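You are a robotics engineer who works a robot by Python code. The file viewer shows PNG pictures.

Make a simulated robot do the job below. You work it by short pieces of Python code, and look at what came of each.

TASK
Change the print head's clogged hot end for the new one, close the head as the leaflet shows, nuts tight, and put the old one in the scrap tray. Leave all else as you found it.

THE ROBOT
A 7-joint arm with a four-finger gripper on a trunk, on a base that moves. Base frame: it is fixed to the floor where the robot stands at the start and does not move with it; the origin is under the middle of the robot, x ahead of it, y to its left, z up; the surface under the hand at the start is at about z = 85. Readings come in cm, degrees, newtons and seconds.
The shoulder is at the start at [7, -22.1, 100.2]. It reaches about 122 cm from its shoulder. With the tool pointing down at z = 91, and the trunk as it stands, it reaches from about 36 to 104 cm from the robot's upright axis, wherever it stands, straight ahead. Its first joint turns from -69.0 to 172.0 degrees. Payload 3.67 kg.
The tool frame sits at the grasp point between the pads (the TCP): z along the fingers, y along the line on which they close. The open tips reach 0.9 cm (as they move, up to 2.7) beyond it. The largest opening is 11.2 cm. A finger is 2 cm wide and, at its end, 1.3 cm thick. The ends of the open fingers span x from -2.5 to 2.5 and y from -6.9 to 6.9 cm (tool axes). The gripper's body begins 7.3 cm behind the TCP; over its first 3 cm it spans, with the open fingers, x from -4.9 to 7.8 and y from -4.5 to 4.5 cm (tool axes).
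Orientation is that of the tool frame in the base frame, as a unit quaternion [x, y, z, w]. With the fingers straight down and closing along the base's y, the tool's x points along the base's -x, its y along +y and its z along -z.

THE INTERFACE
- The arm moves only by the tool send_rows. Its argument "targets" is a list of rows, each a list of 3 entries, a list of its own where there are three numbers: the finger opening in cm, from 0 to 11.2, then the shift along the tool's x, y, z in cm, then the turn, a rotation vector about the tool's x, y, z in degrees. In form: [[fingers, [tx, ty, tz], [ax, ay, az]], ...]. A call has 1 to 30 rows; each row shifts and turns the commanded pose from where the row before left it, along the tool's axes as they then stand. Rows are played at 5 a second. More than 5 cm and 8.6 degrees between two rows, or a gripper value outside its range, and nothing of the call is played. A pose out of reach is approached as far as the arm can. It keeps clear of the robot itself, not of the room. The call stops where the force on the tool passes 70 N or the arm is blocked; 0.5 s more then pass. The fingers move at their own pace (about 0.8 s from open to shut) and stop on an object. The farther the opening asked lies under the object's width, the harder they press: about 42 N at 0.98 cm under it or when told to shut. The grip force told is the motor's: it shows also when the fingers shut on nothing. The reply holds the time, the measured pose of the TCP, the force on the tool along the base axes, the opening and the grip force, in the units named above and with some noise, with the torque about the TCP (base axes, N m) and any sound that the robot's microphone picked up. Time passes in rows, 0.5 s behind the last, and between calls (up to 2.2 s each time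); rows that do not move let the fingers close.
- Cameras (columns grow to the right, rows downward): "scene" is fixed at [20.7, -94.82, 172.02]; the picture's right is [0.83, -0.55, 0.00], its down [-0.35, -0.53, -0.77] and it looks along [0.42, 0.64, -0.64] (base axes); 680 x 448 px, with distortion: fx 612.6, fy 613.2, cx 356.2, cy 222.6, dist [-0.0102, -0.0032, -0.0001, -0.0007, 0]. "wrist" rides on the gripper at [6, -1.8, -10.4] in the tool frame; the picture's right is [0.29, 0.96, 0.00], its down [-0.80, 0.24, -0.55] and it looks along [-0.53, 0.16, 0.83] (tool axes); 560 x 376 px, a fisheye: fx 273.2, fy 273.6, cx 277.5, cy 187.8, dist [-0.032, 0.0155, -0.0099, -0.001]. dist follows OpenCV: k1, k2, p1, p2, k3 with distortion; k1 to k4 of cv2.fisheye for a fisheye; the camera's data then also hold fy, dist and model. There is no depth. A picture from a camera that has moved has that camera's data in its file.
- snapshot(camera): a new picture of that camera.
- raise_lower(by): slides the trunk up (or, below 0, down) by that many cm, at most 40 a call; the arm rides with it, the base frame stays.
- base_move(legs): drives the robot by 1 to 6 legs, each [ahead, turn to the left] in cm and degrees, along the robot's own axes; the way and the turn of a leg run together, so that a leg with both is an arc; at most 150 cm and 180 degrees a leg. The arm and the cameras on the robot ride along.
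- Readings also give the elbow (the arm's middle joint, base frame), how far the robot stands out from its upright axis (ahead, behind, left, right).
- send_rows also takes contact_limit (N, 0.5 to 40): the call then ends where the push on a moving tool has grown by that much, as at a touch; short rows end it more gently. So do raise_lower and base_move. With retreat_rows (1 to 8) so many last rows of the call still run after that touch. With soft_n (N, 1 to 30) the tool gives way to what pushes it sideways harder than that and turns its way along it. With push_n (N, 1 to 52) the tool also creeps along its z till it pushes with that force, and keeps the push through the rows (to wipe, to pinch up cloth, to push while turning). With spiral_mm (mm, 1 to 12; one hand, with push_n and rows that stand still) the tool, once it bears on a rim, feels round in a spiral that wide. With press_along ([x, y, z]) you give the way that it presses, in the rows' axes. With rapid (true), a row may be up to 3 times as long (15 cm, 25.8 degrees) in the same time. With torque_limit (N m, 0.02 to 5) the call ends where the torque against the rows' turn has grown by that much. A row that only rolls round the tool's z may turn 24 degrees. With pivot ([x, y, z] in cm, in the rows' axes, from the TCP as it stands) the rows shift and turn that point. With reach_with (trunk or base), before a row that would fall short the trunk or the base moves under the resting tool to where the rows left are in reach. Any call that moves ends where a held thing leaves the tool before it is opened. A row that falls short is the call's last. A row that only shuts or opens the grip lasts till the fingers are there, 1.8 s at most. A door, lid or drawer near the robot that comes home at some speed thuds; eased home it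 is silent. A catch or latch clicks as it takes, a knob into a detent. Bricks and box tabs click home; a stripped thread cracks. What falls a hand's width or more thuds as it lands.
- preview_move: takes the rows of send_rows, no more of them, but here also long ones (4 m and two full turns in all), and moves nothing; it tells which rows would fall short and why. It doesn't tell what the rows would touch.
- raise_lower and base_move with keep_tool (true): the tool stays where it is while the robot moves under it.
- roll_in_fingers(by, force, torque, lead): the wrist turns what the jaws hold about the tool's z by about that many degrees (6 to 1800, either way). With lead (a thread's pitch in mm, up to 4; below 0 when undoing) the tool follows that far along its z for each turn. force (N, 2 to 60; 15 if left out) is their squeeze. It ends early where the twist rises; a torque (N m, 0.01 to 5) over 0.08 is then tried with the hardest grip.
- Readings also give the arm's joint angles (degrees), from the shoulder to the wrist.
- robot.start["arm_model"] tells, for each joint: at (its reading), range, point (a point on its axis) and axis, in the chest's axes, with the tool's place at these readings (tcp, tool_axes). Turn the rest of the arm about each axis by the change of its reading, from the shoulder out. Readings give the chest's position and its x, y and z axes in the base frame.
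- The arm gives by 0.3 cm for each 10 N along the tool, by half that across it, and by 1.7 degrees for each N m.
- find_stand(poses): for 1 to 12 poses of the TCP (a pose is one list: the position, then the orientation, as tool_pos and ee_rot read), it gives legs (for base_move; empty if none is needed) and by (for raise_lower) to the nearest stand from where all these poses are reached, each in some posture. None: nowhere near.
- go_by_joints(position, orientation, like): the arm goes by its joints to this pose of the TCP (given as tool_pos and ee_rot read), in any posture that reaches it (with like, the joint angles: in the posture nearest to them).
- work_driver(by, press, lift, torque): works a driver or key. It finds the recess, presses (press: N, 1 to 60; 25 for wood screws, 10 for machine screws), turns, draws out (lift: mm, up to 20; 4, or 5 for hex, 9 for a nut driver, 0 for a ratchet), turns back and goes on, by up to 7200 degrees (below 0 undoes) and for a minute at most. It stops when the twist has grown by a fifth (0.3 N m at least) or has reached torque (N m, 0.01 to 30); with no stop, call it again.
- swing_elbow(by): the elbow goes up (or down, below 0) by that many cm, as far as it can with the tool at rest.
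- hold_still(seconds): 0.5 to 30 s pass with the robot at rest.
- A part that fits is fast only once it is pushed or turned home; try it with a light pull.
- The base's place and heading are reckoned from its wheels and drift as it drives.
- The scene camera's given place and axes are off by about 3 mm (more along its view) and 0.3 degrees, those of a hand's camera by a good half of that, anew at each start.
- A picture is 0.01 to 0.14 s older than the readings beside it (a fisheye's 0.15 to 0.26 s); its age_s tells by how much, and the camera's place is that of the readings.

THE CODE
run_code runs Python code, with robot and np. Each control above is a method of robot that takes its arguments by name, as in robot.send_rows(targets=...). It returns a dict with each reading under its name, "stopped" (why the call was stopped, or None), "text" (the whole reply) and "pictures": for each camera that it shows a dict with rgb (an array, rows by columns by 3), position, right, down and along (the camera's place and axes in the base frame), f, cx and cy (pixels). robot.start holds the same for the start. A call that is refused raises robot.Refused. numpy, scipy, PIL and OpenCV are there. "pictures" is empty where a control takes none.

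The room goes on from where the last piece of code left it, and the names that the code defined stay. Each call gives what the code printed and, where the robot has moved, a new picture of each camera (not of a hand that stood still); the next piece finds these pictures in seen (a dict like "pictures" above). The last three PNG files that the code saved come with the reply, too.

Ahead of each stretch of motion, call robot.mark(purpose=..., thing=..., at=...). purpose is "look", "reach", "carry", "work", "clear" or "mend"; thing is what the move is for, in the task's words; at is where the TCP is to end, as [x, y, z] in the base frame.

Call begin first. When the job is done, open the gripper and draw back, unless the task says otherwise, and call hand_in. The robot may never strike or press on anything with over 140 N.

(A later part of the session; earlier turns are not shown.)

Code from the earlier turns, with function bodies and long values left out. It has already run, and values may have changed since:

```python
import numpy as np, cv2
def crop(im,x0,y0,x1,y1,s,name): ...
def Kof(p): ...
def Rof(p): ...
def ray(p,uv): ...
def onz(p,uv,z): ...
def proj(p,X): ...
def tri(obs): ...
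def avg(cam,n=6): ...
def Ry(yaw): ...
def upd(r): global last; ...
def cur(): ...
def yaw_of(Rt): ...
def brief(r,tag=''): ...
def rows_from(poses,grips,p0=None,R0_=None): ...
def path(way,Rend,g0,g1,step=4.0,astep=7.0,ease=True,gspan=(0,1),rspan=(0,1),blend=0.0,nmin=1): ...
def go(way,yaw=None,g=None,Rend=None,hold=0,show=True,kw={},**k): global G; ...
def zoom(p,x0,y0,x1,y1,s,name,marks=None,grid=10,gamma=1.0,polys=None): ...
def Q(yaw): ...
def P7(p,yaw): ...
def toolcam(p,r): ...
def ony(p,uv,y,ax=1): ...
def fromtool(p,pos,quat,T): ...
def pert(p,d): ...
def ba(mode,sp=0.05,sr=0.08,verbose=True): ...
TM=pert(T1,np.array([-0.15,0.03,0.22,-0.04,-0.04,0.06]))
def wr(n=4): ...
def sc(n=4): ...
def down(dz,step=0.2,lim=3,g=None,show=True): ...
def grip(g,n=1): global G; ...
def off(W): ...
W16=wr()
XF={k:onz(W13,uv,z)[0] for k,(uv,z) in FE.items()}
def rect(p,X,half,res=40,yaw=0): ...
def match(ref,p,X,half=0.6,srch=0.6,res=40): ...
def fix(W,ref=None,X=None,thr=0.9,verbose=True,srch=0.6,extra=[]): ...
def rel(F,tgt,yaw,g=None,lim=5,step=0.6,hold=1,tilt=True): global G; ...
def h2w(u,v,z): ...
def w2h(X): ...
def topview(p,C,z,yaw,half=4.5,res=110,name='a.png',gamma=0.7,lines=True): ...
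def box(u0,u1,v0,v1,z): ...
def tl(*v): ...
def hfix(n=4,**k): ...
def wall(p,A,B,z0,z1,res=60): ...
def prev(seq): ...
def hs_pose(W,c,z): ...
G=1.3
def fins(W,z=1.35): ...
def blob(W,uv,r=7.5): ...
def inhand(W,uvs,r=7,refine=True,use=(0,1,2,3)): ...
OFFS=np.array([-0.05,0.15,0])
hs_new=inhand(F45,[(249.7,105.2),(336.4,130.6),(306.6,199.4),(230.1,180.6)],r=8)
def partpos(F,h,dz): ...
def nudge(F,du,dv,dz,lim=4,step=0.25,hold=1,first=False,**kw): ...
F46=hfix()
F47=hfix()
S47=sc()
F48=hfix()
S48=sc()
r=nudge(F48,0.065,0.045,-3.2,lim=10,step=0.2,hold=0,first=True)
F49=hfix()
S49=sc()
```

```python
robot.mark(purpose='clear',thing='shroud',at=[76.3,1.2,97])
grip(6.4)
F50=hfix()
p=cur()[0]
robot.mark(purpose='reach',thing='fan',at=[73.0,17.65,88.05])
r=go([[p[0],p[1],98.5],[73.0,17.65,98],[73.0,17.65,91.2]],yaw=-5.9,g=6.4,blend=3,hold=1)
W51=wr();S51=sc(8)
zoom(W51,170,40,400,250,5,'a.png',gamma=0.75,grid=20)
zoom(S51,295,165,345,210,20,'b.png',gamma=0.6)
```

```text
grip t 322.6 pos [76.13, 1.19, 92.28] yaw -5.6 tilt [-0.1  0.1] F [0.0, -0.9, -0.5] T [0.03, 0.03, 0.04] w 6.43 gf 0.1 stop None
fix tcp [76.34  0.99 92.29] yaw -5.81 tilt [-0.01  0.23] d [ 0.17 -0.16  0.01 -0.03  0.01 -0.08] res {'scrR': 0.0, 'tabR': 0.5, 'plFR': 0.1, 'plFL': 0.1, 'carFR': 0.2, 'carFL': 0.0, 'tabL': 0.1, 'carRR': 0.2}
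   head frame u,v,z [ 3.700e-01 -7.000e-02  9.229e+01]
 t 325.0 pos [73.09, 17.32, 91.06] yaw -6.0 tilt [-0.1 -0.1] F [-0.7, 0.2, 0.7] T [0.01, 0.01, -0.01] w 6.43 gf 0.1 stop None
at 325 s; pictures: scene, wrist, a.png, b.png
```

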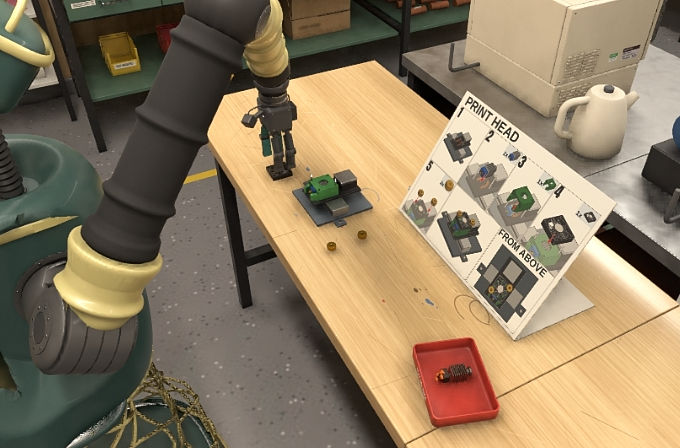

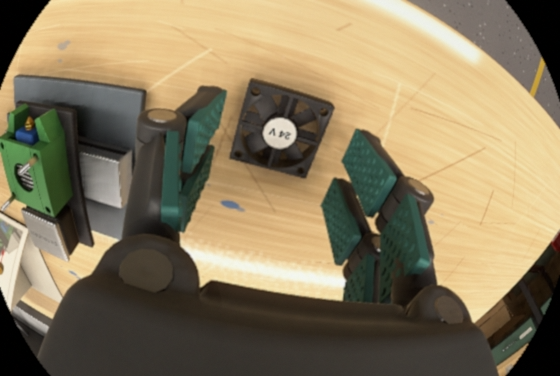

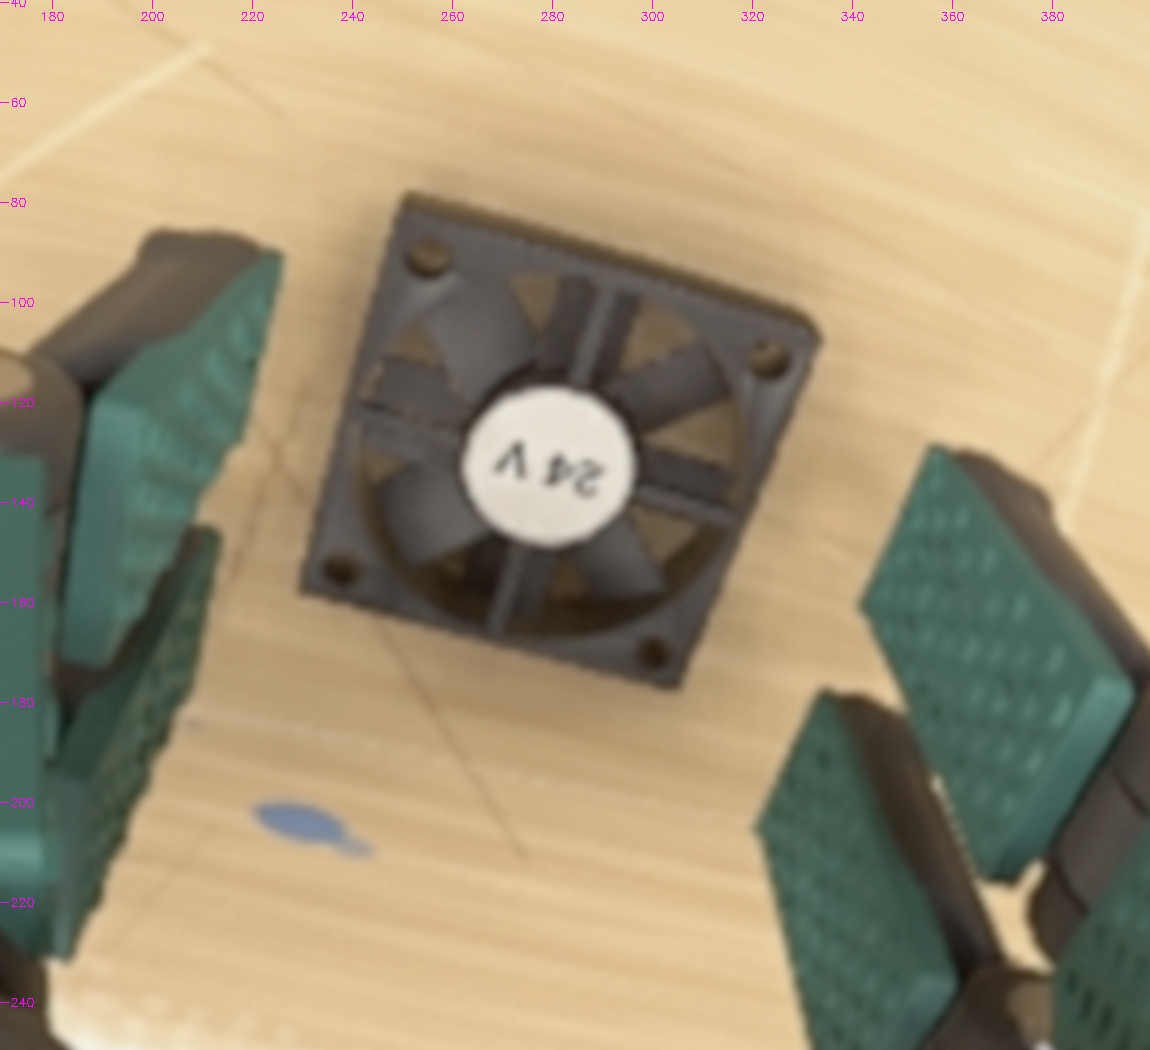

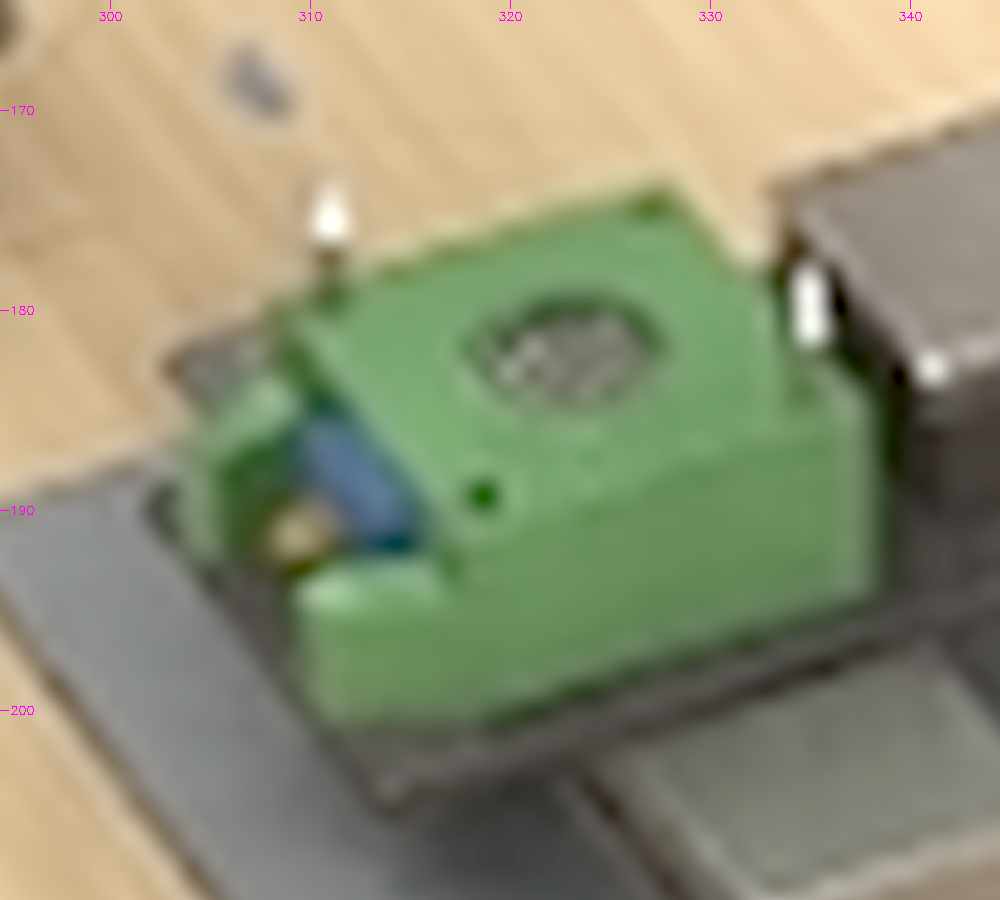

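```python
fu=[(249.5,107.3),(331,131.3),(302.7,196.8),(230.8,178.3)]
hf_old=inhand(W16,fu,r=7,refine=False)
x=inhand(W51,[(255,91),(323.3,111.3),(300,170.3),(237.7,153.7)],refine=False)
d=x-hf_old; print(d)
d[2]-=0.03
n=5;rows=[[6.4,[float(d[0]/n),float(d[1]/n),float(d[2]/n)],[0,0,float(d[3]/n)]]]*n
r=upd(robot.send_rows(targets=rows,contact_limit=5));brief(r)
if not r['stopped']:
    grip(4.35,2)
    W52=wr()
    zoom(W52,170,40,400,250,5,'c.png',gamma=0.75,grid=20,marks=fu)
    hf=inhand(W52,fu,r=7)
    p=cur()[0];T=h2w(0.05+hf[0],0.0,97.0)+OFFS
    robot.mark(purpose='carry',thing='fan',at=[float(x) for x in h2w(0.05+hf[0],0,94.2)])
    r=go([[p[0],p[1],99.3],[T[0],T[1],99.8],T],yaw=-5.75,blend=3,hold=1)
    F53=hfix();S53=sc()
    hf2=inhand(F53,fu,r=7)
    partpos(F53,hf,1.1)
    zoom(F53,170,40,400,250,5,'a.png',gamma=0.75,grid=20)
```

```text
in hand [ 0.02  -0.008  1.861  0.285] rms 0.09 [[249.5, 107.3], [331.0, 131.3], [302.7, 196.8], [230.8, 178.3]]
in hand [ 0.168 -0.015  4.501  0.19 ] rms 0.24 [[255.0, 91.0], [323.3, 111.3], [300.0, 170.3], [237.7, 153.7]]
[ 0.14757915 -0.00746916  2.63983939 -0.09527685]
 t 326.4 pos [73.0, 17.7, 88.14] yaw -6.0 tilt [-0.1 -0.1] F [0.2, -0.4, -0.1] T [0.03, 0.0, 0.01] w 6.4 gf 0.0 stop None
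grip t 327.2 pos [72.91, 17.74, 88.07] yaw -6.0 tilt [-0.1 -0.1] F [-0.1, 0.3, 0.2] T [0.0, 0.01, 0.0] w 4.99 gf 25.7 stop None
in hand [-0.095 -0.012  1.806 -0.412] rms 0.17 [[247.9, 110.3], [330.0, 133.3], [302.7, 198.9], [230.5, 180.9]]
 t 329.9 pos [75.86, 1.23, 97.06] yaw -6.0 tilt [-0.1 -0.1] F [0.4, -0.5, -0.6] T [0.01, 0.05, 0.01] w 4.99 gf 25.3 stop None
fix tcp [75.91  1.19 97.12] yaw -6.20 tilt [-0.08 -0.04] d [ 0.04 -0.05  0.09 -0.02  0.04 -0.07] res {'scrR': 0.3, 'tabR': 0.1, 'plFR': 0.0, 'plFL': 0.1, 'carFR': 0.1, 'carFL': 0.2, 'tabL': 0.1, 'motRR': 0.5, 'motRL': 0.1, 'carRL': 0.6}
   head frame u,v,z [-8.000e-02  9.000e-02  9.712e+01]
in hand [ 0.028 -0.018  1.681  0.748] rms 1.02 [[249.9, 106.0], [330.1, 133.6], [302.8, 198.9], [230.5, 181.0]]
   part at [0.01, 0.08, 94.22] yaw err 0.12
at 330 s; pictures: scene, wrist, c.png, a.png
```

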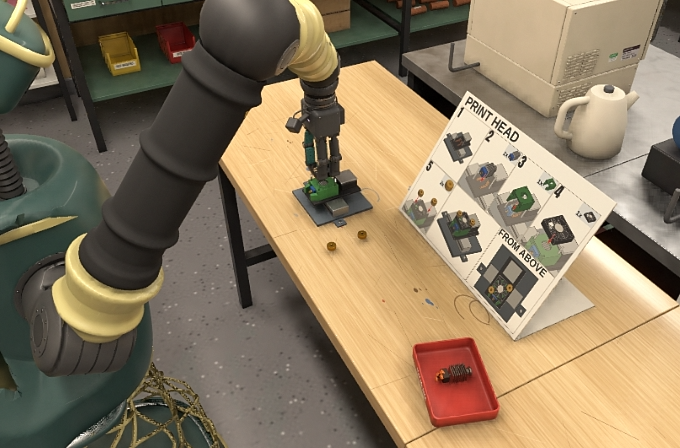

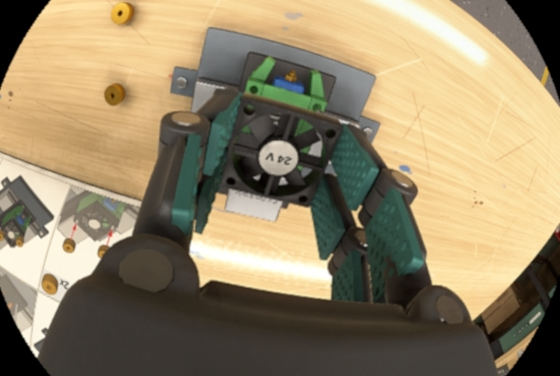

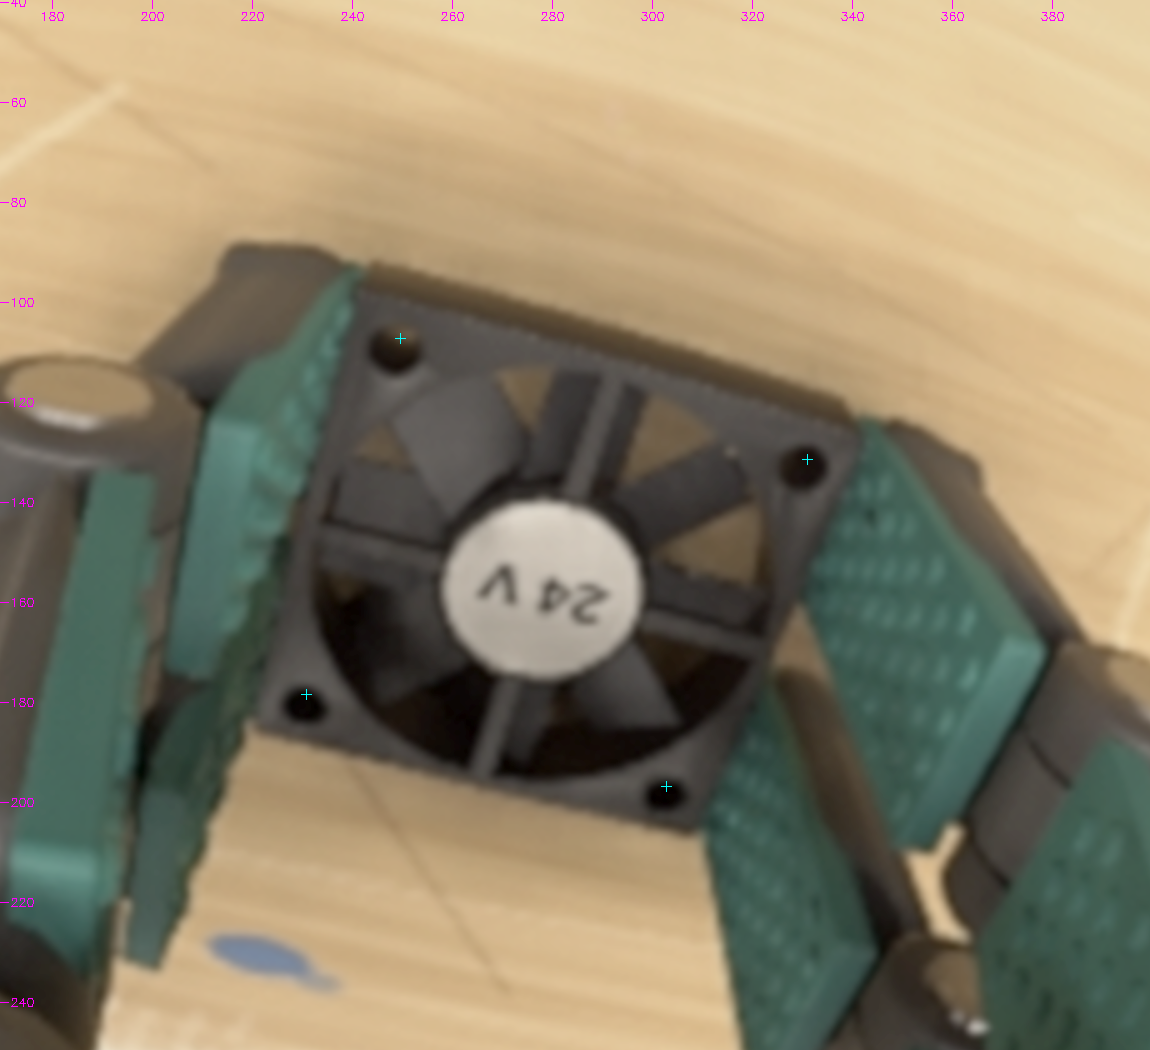

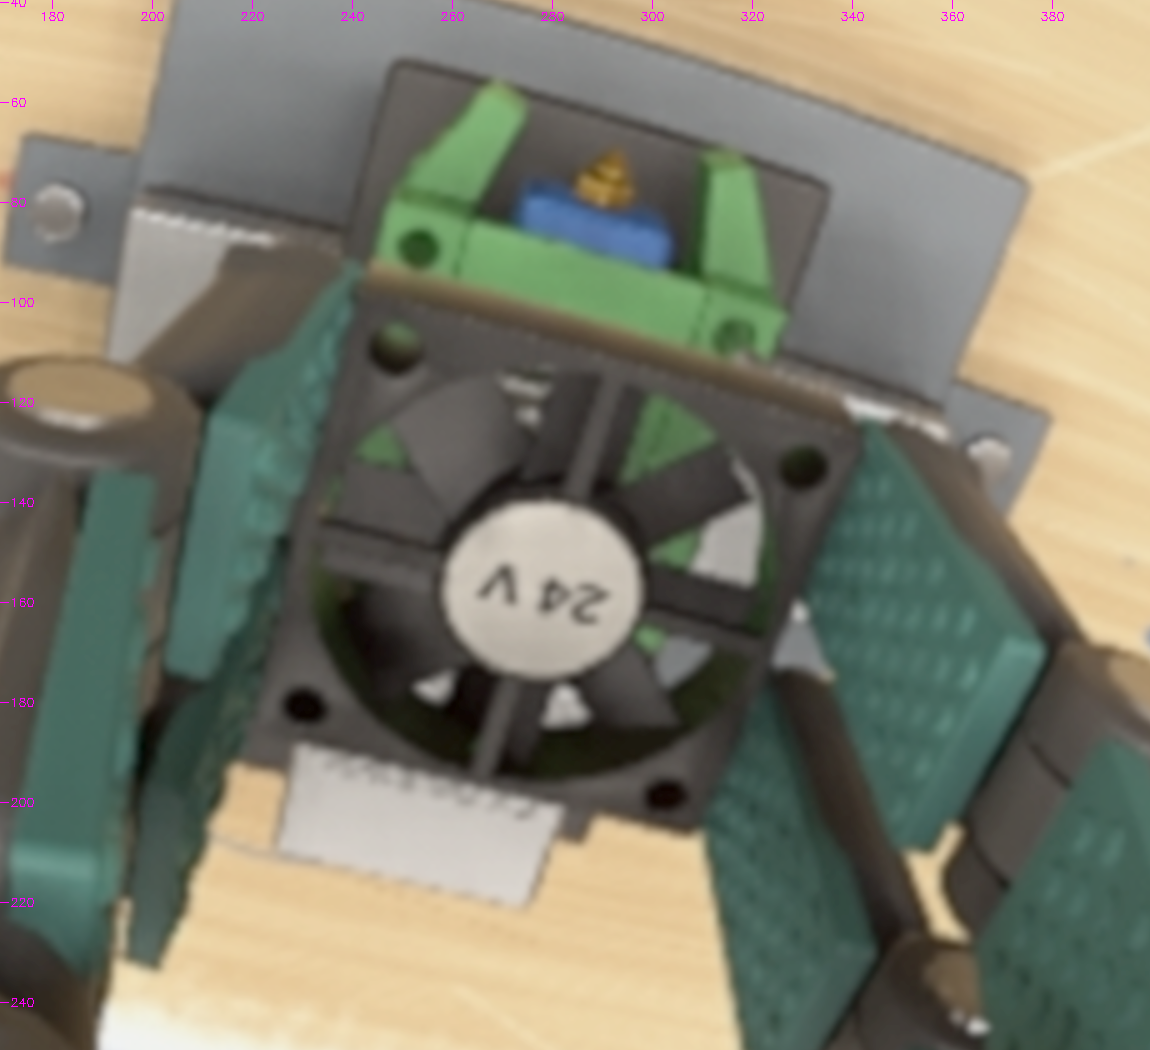

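```python
hf[3]=0.0
r=nudge(F53,0.05,-0.05,-1.15,first=True)
F54=hfix();o=partpos(F54,hf,1.1)
```

```text
nudge t 331.2 pos [75.94, 1.16, 95.91] yaw -6.0 tilt [-0.1 -0.1] F [0.3, -0.3, -1.0] T [-0.01, -0.01, 0.02] w 4.99 gf 26.2 stop None
fix tcp [75.97  0.99 96.2 ] yaw -6.19 tilt [-0.17 -0.07] d [ 0.05 -0.18  0.3  -0.03  0.   -0.13] res {'scrR': 0.2, 'tabR': 0.1, 'plFR': 0.1, 'plFL': 0.1, 'carFR': 0.2, 'carFL': 0.1, 'tabL': 0.1, 'motRR': 0.3, 'motRL': 0.1, 'carRL': 0.3}
   head frame u,v,z [ 0.  -0.1 96.2]
   part at [0.09, -0.12, 93.29] yaw err -0.29
at 331 s; pictures: scene, wrist
```

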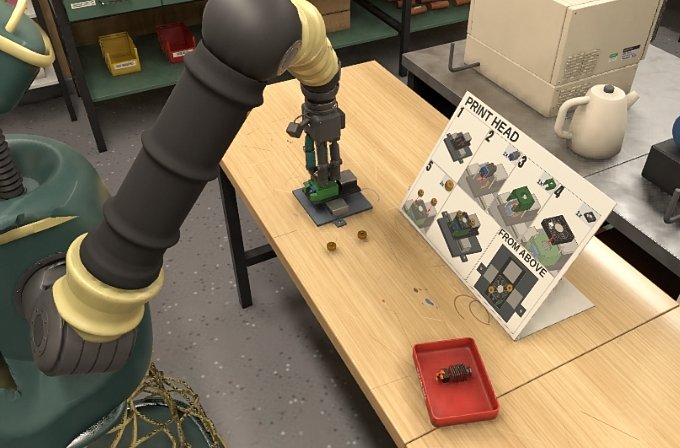

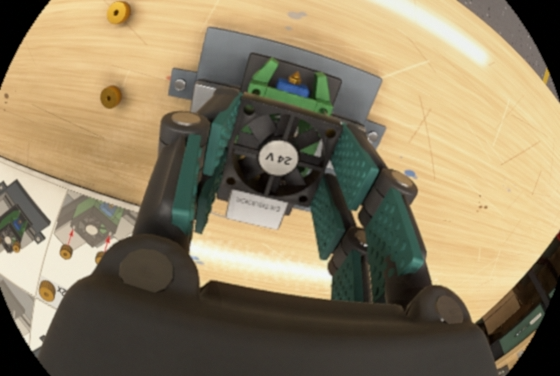

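```python
r=nudge(F54,-0.02,0.11,-0.35,first=True,step=0.2)
F55=hfix();o=partpos(F55,hf,1.1)
```

```text
nudge t 332.0 pos [75.89, 1.28, 95.69] yaw -6.0 tilt [-0.1 -0.1] F [0.1, -0.9, 0.4] T [-0.01, -0.01, -0.04] w 4.99 gf 25.5 stop None
fix tcp [75.99  1.16 95.82] yaw -6.23 tilt [-0.16 -0.16] d [ 0.03 -0.12  0.15  0.01 -0.02 -0.11] res {'scrR': 0.2, 'tabR': 0.1, 'plFR': 0.1, 'plFL': 0.1, 'carFR': 0.3, 'carFL': 0.1, 'tabL': 0.2, 'motRR': 0.4, 'motRL': 0.2, 'carRL': 0.5}
   head frame u,v,z [0.000e+00 7.000e-02 9.582e+01]
   part at [0.09, 0.05, 92.91] yaw err -0.33
at 332 s; pictures: scene, wrist
```

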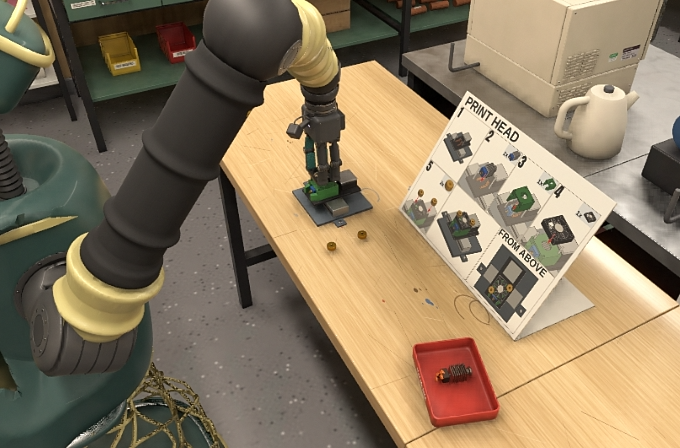

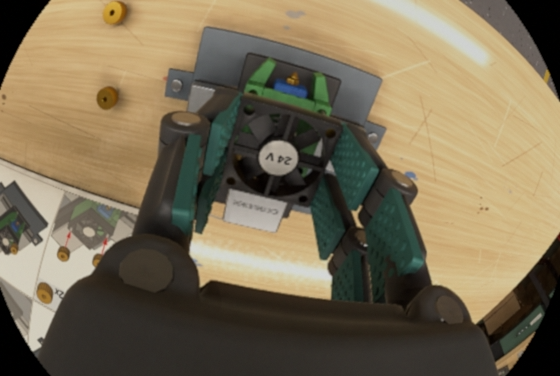

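```python
r=nudge(F55,-0.02,0.0,-2.2,lim=8,step=0.2,hold=0,first=True)
F56=hfix();o=partpos(F56,hf,1.1);S56=sc()
zoom(F56,170,60,400,270,5,'a.png',gamma=0.75,grid=20)
zoom(S56,295,160,345,210,20,'b.png',gamma=0.6)
```

```text
nudge t 334.8 pos [75.92, 1.14, 94.01] yaw -6.0 tilt [-0.1 -0.1] F [-1.3, 1.7, 0.8] T [0.02, -0.02, 0.02] w 4.99 gf 25.5 stop stopped in row 11: the force on the tool changed by as much as was asked; the commanded pose now lies on the row's line, as far along as the tool got
fix tcp [76.02  1.08 94.16] yaw -6.15 tilt [-0.14 -0.05] d [ 0.1  -0.1   0.11 -0.    0.02 -0.22] res {'scrR': 0.2, 'tabR': 0.3, 'plFR': 0.1, 'plFL': 0.1, 'carFR': 0.1, 'carFL': 0.1, 'tabL': 0.1, 'carRL': 0.8}
   head frame u,v,z [ 4.000e-02 -1.000e-02  9.416e+01]
   part at [0.13, -0.02, 91.25] yaw err -0.25
at 335 s; pictures: scene, wrist, a.png, b.png
```

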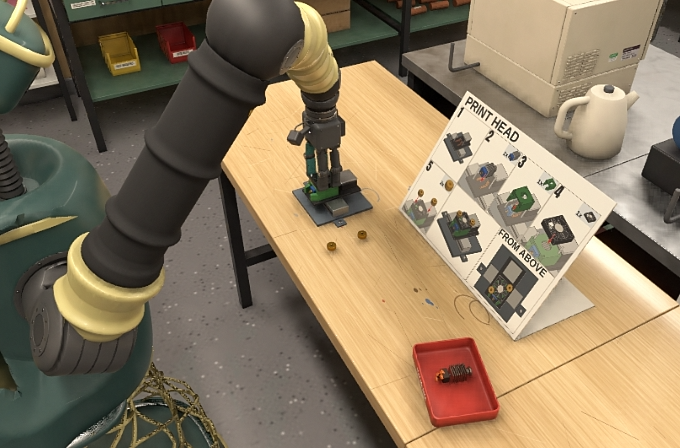

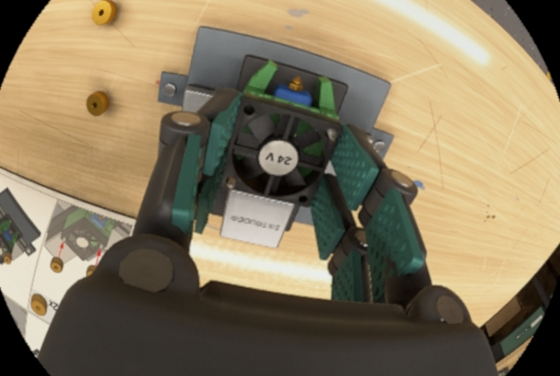

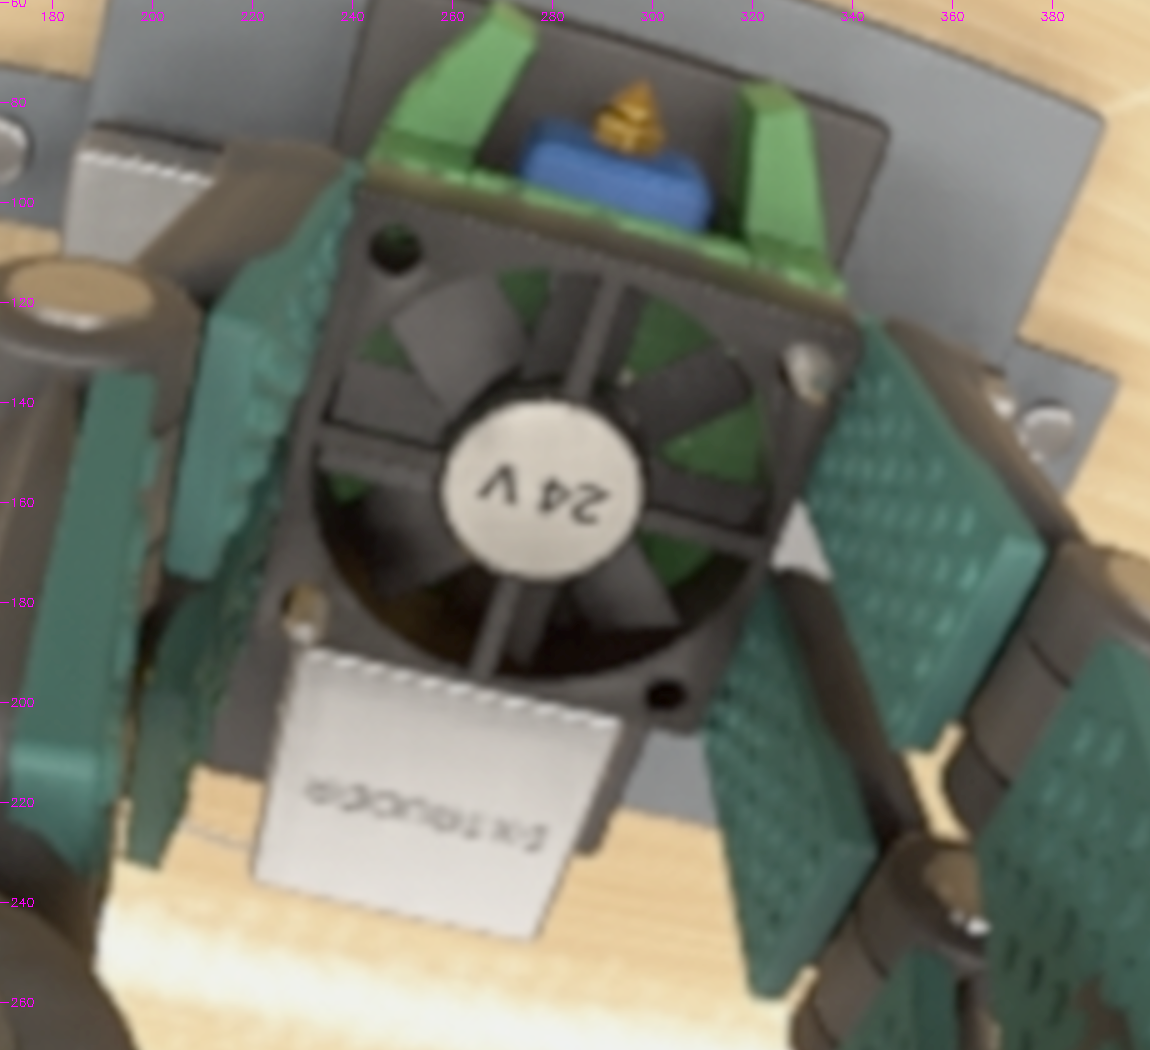

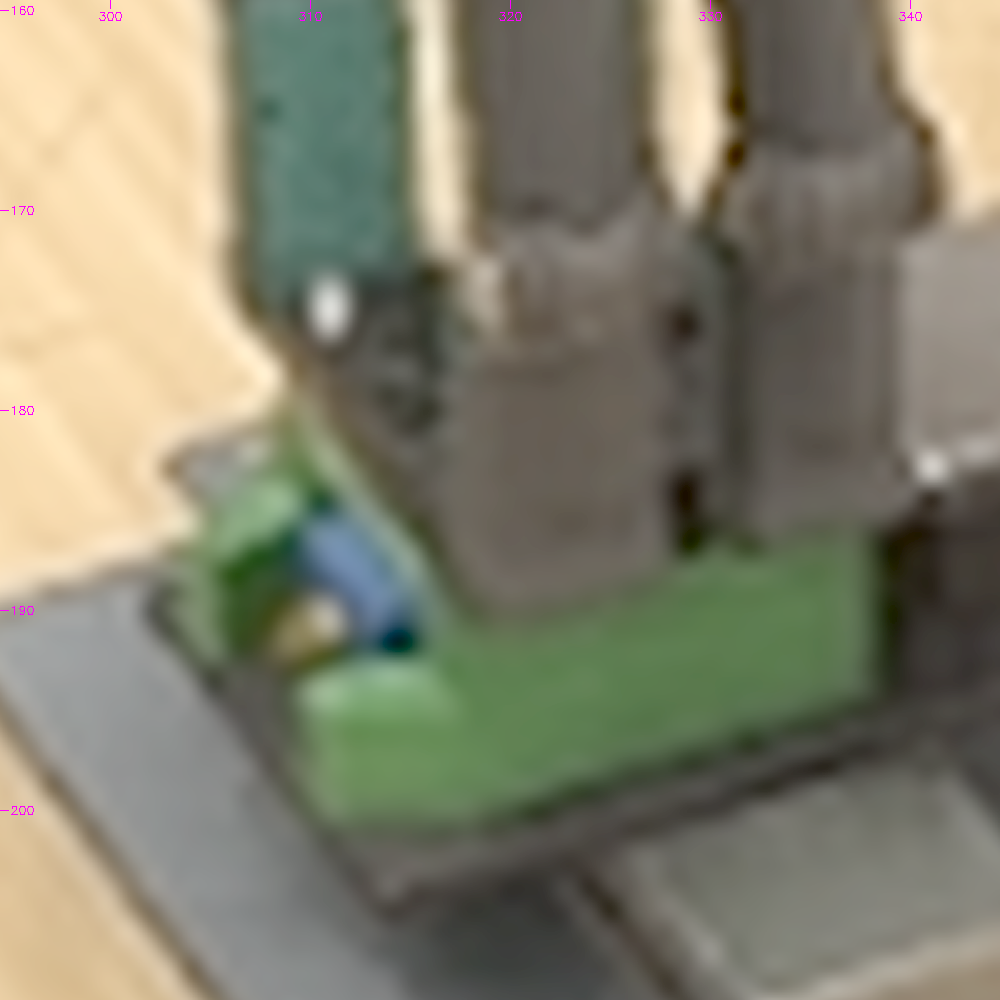

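```python
robot.mark(purpose='clear',thing='fan',at=[76,1.1,98])
grip(6.4)
F57=hfix(8)
p=cur()[0]
N2=np.array([76.55,-13.5,0])+OFFS
robot.mark(purpose='reach',thing='rear nut',at=[float(N2[0]),float(N2[1]),88.2])
r=go([[p[0],p[1],99],[N2[0],N2[1],98.5],[N2[0],N2[1],90.6]],yaw=90,g=3.2,gspan=(0.25,1),blend=3,rspan=(0.15,0.95),astep=8,hold=1)
W58=wr();S58=sc(8)
zoom(F57,200,80,370,230,6.5,'c.png',gamma=0.7,grid=10,marks=proj(F57,[h2w(-1.94,2.02,92.68),h2w(2.06,-1.98,92.68)]))
zoom(W58,220,90,340,210,7,'a.png',gamma=0.8,grid=10)
zoom(S58,295,160,345,210,20,'b.png',gamma=0.6)
print(r['joint angles'])
```

```text
grip t 335.3 pos [75.94, 1.11, 93.99] yaw -6.0 tilt [-0.1 -0.1] F [0.7, 0.3, -0.4] T [-0.03, -0.02, -0.02] w 6.42 gf 0.1 stop None
fix tcp [76.04  1.04 94.14] yaw -6.16 tilt [-0.15 -0.03] d [ 0.1  -0.1   0.11  0.01  0.01 -0.22] res {'scrR': 0.1, 'tabR': 0.3, 'plFR': 0.0, 'plFL': 0.1, 'carFR': 0.2, 'carFL': 0.1, 'tabL': 0.1, 'carRR': 0.1, 'carRL': 0.8}
   head frame u,v,z [ 6.000e-02 -4.000e-02  9.414e+01]
 t 339.7 pos [76.67, -13.21, 90.58] yaw 90.2 tilt [-0.1  0.1] F [0.2, 0.3, 0.4] T [-0.01, 0.01, 0.0] w 3.24 gf 0.1 stop None
[136.7, 35.9, 47.1, 117.2, -60.1, -66.0, -29.6]
at 340 s; pictures: scene, wrist, c.png, a.png, b.png
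```

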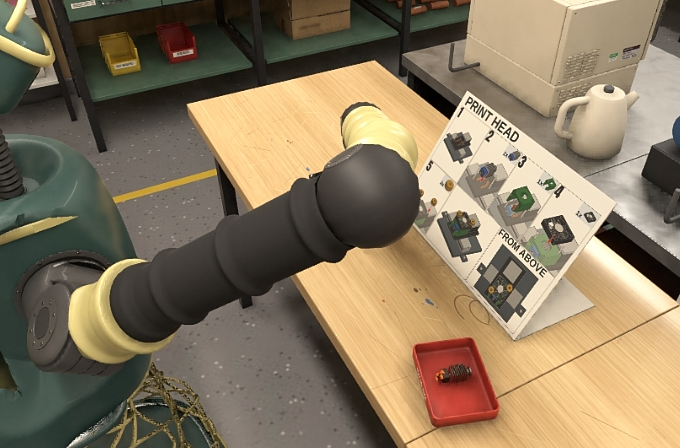

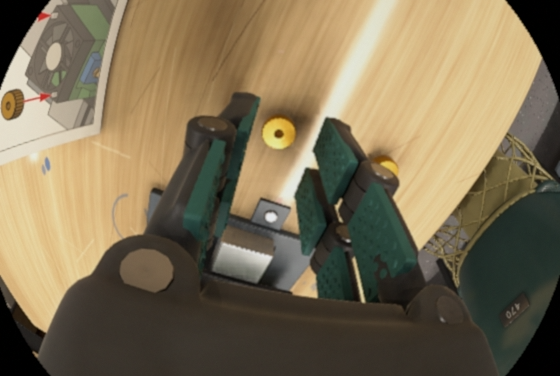

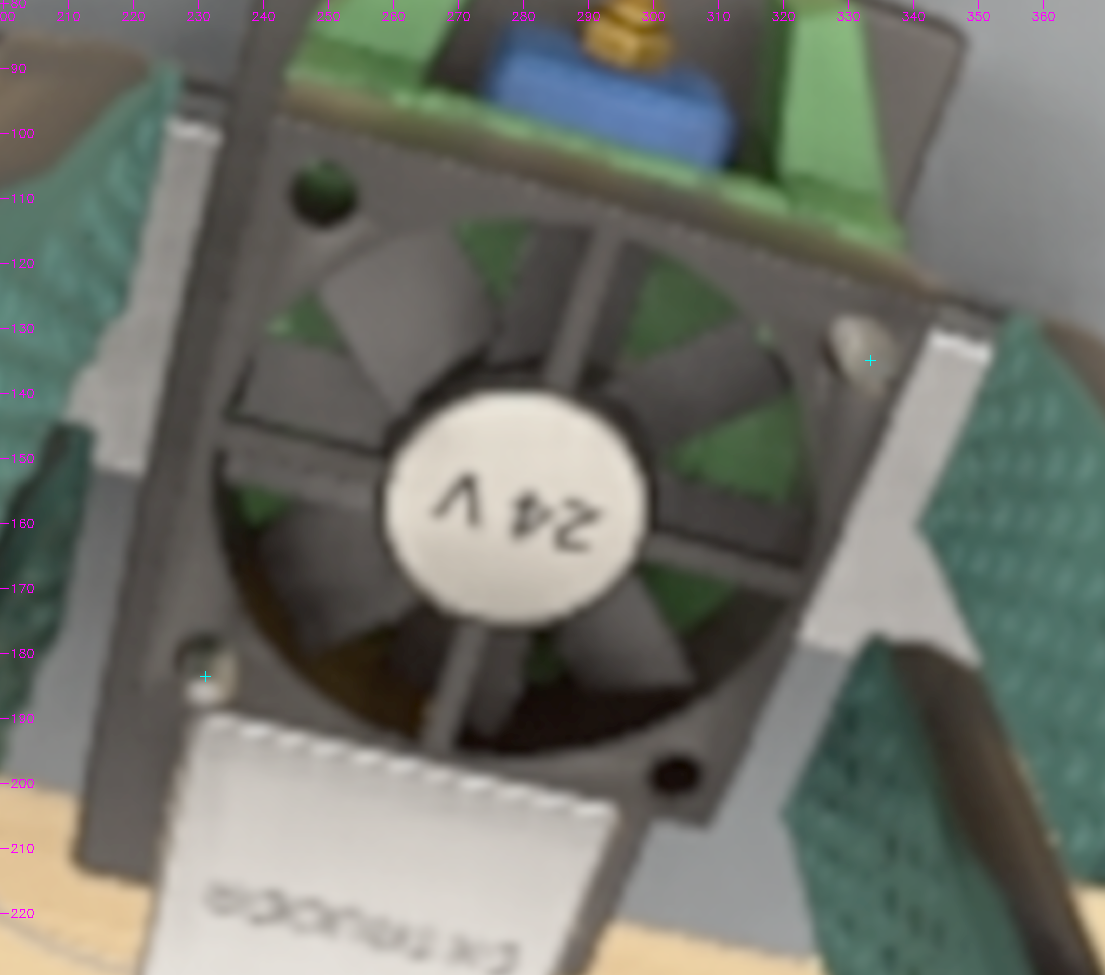

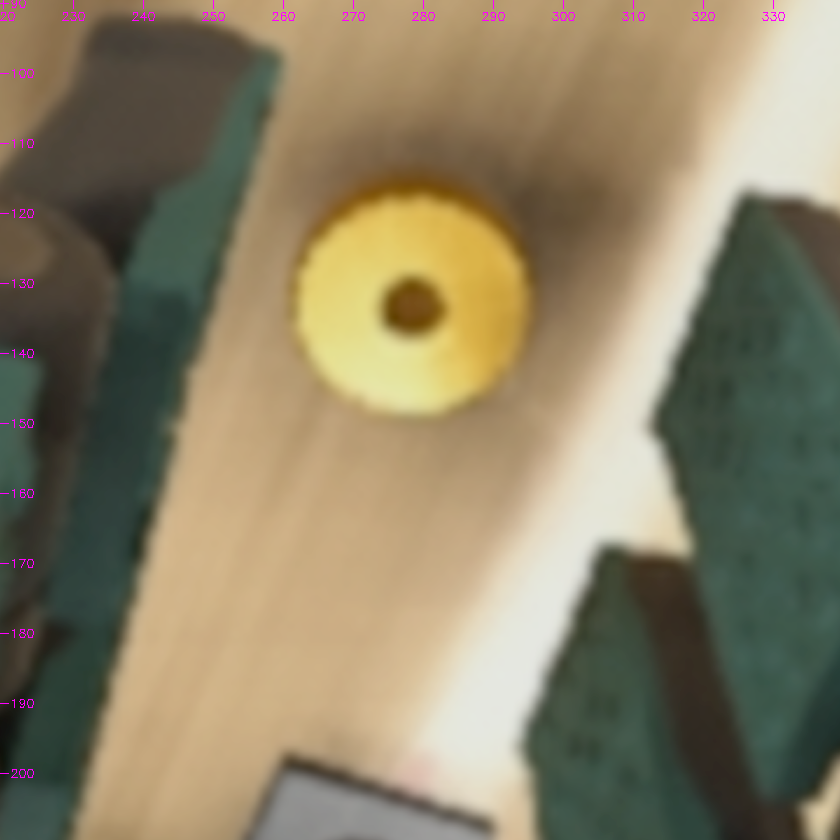

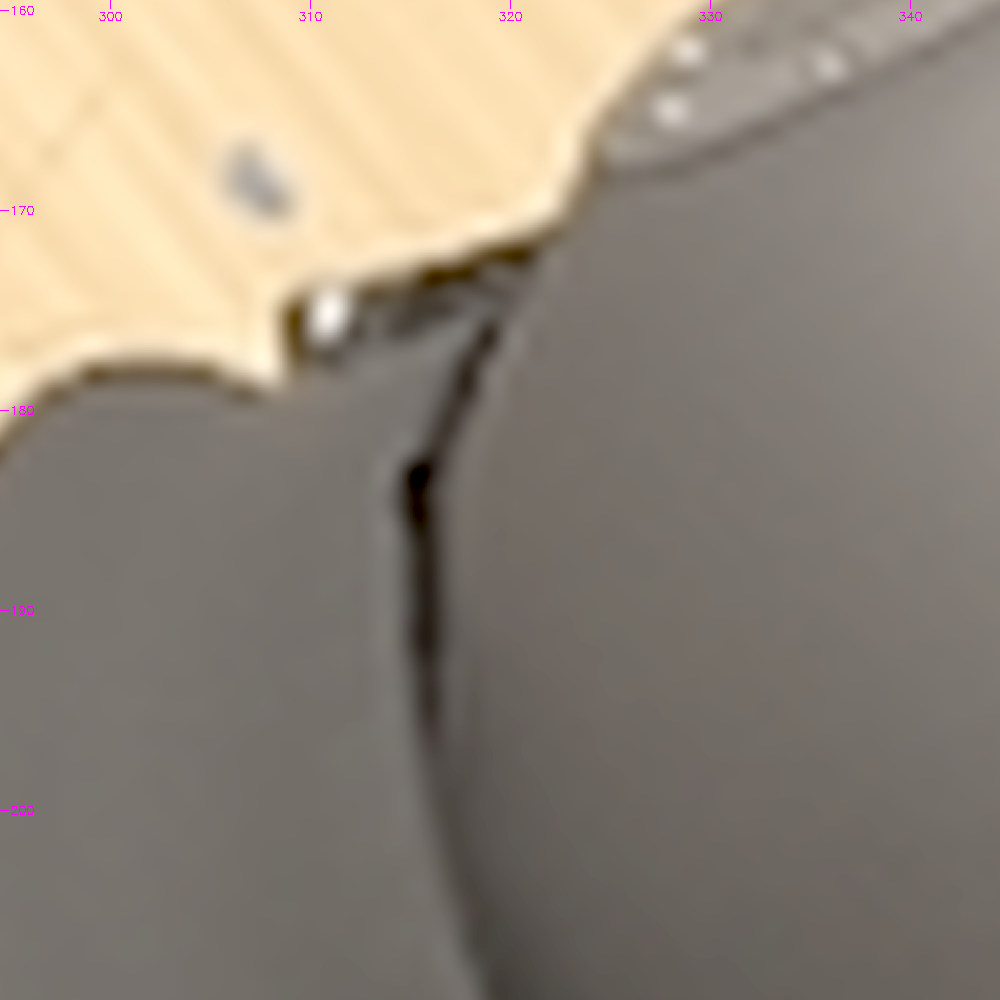

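```python
zoom(W58,0,0,130,160,6,'c.png',gamma=1.0,grid=0)
def nutfit(W,uv):
    c=blob(W,uv,r=8);return c
def nut_diam(W,c,z):
    return None
c=blob(W58,(278.3,133.3),r=8)
zt=W58['tcp'][2]-86.42
n=ony(TM,c,zt,2)[0];print(c,n,'diam',np.linalg.norm(np.diff(ony(TM,[(261.6,132.8),(295.2,132.8)],zt,2),axis=0)))
print('diam W12',np.linalg.norm(np.diff(ony(TM,[(258.2,158.4),(297.8,158.4)],1.65,2),axis=0)))
d=n-[0,0,1.78];k=4
r=upd(robot.send_rows(targets=[[3.2,[float(d[0]/k),float(d[1]/k),float(d[2]/k)],[0,0,0]]]*k,contact_limit=4));brief(r)
W59=wr();c=blob(W59,(278.3,156),r=8);print(c,ony(TM,c,1.78,2))
zoom(W59,220,100,340,220,7,'a.png',gamma=0.8,grid=10,marks=proj(TM,[0,0,1.78]))
```

```text
[278.58440678 133.38531073] [ 0.25768488 -0.07065501  4.13949033] diam 1.8932958939113285
diam W12 1.9339375370114973
 t 341.2 pos [76.78, -13.61, 88.19] yaw 90.2 tilt [0.1 0.1] F [-0.3, 0.2, -0.4] T [0.01, -0.02, -0.02] w 3.24 gf 0.0 stop None
[279.33718073 160.44716658] [[-0.19430422  0.09891449  1.78      ]]
at 341 s; pictures: scene, wrist, c.png, a.png
```

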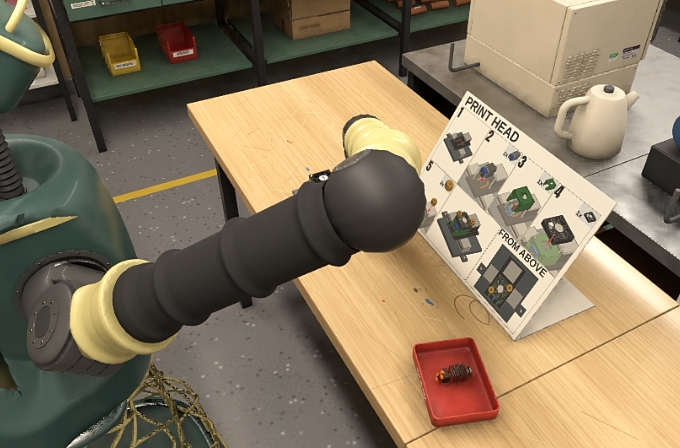

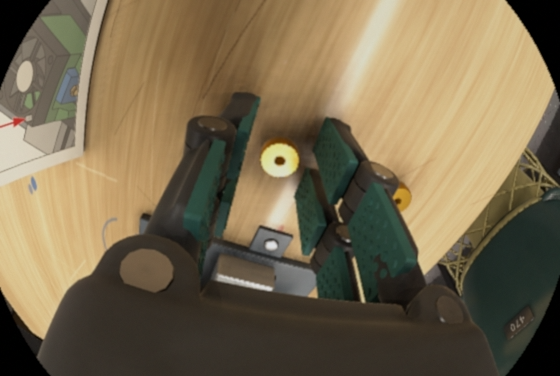

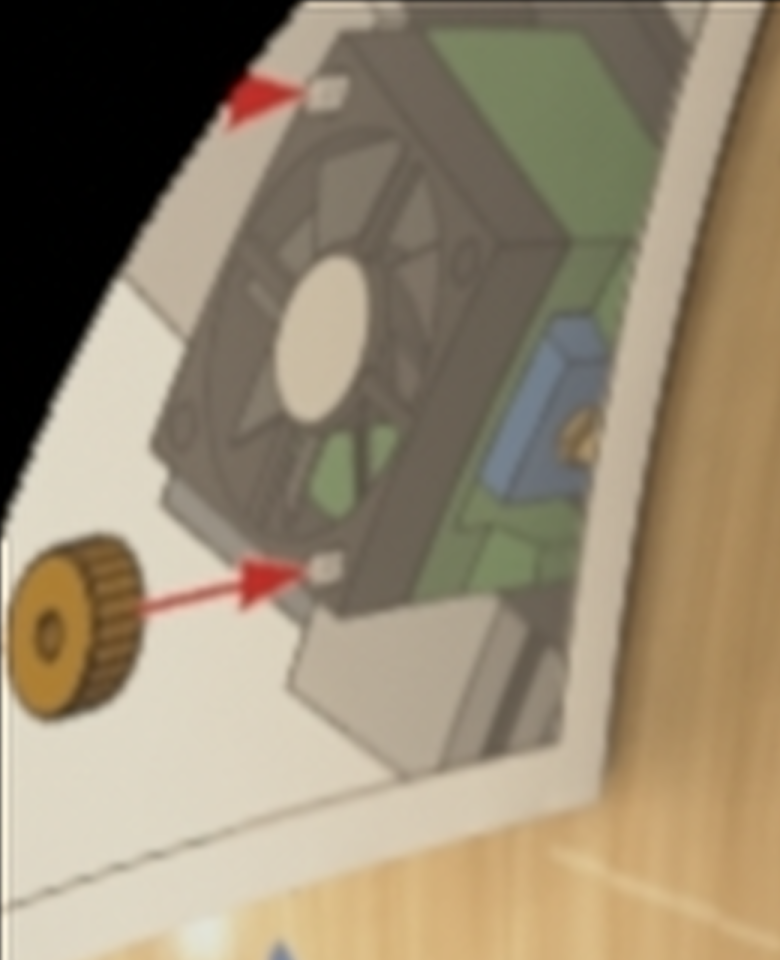

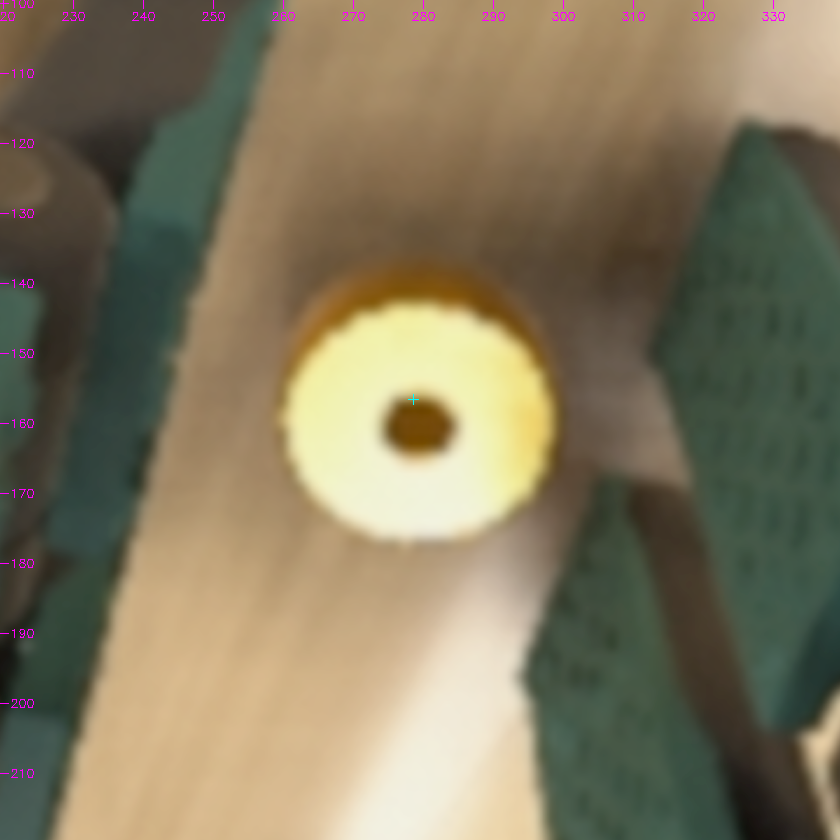

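```python
r=upd(robot.send_rows(targets=[[0.9,[-0.12,0.05,0],[0,0,0]],[0.9,[0,0,0],[0,0,0]],[0.9,[0,0,0],[0,0,0]]]));G=0.9;brief(r)
W60=wr()
zoom(W60,220,100,340,220,6,'c.png',gamma=0.8,grid=10,marks=proj(TM,[0,0,1.78]))
STR=h2w(2.06,-1.98,92.68);STF=h2w(-1.94,2.02,92.68)
if 1.55<r['grip_width']<1.75:
    p=cur()[0];T=STR+[0,0,4.4]+OFFS
    robot.mark(purpose='carry',thing='rear nut',at=[float(STR[0]),float(STR[1]),95.7])
    r=go([[p[0],p[1],99.3],[T[0],T[1],99.8],T],yaw=178,blend=3,rspan=(0.1,0.92),astep=8,hold=1)
    print(r['text'])
    W61=wr(8)
    zoom(W61,150,20,400,250,4.6,'a.png',gamma=0.7,grid=20,marks=proj(W61,list(XF.values())+[STR,STF]))
```

```text
t 342.3 pos [76.53, -13.39, 88.26] yaw 90.2 tilt [-0.1  0.1] F [-0.2, 0.3, -0.4] T [0.02, -0.01, 0.01] w 1.7 gf 24.8 stop None
 t 346.3 pos [77.71, -0.77, 97.02] yaw 177.9 tilt [ 0.2 -0.2] F [0.0, 0.1, -1.0] T [0.02, -0.01, 0.02] w 1.7 gf 24.8 stop None
time_s: 346.3
tool_pos: [77.71, -0.77, 97.02]
ee_rot: [1.0, -0.018, 0.002, 0.002]
ft_force: [0.0, 0.1, -1.0]
ft_torque: [0.02, -0.01, 0.02]
grip_width: 1.7
finger_force: 24.8
joint angles: [126.9, 28.8, 67.0, 108.9, -60.5, -77.8, -107.6]
elbow: [58.69, -44.21, 127.49]
joints allow a turn about the tool's z of: [300.0, -70.0]
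trunk travel left (down, up): [-45.3, 38.7]
robot x, y, heading: [13.01, 0.1, -0.0]
stands out: [73.4, 28.0, 30.0, 53.0]
chest position: [13.06, -0.04, 100.42]
chest axes: [[1.0, 0.0, -0.0002], [0.0, 1.0, 0.0002], [0.0002, -0.0002, 1.0]]
at 346 s; pictures: scene, wrist, c.png, a.png
```

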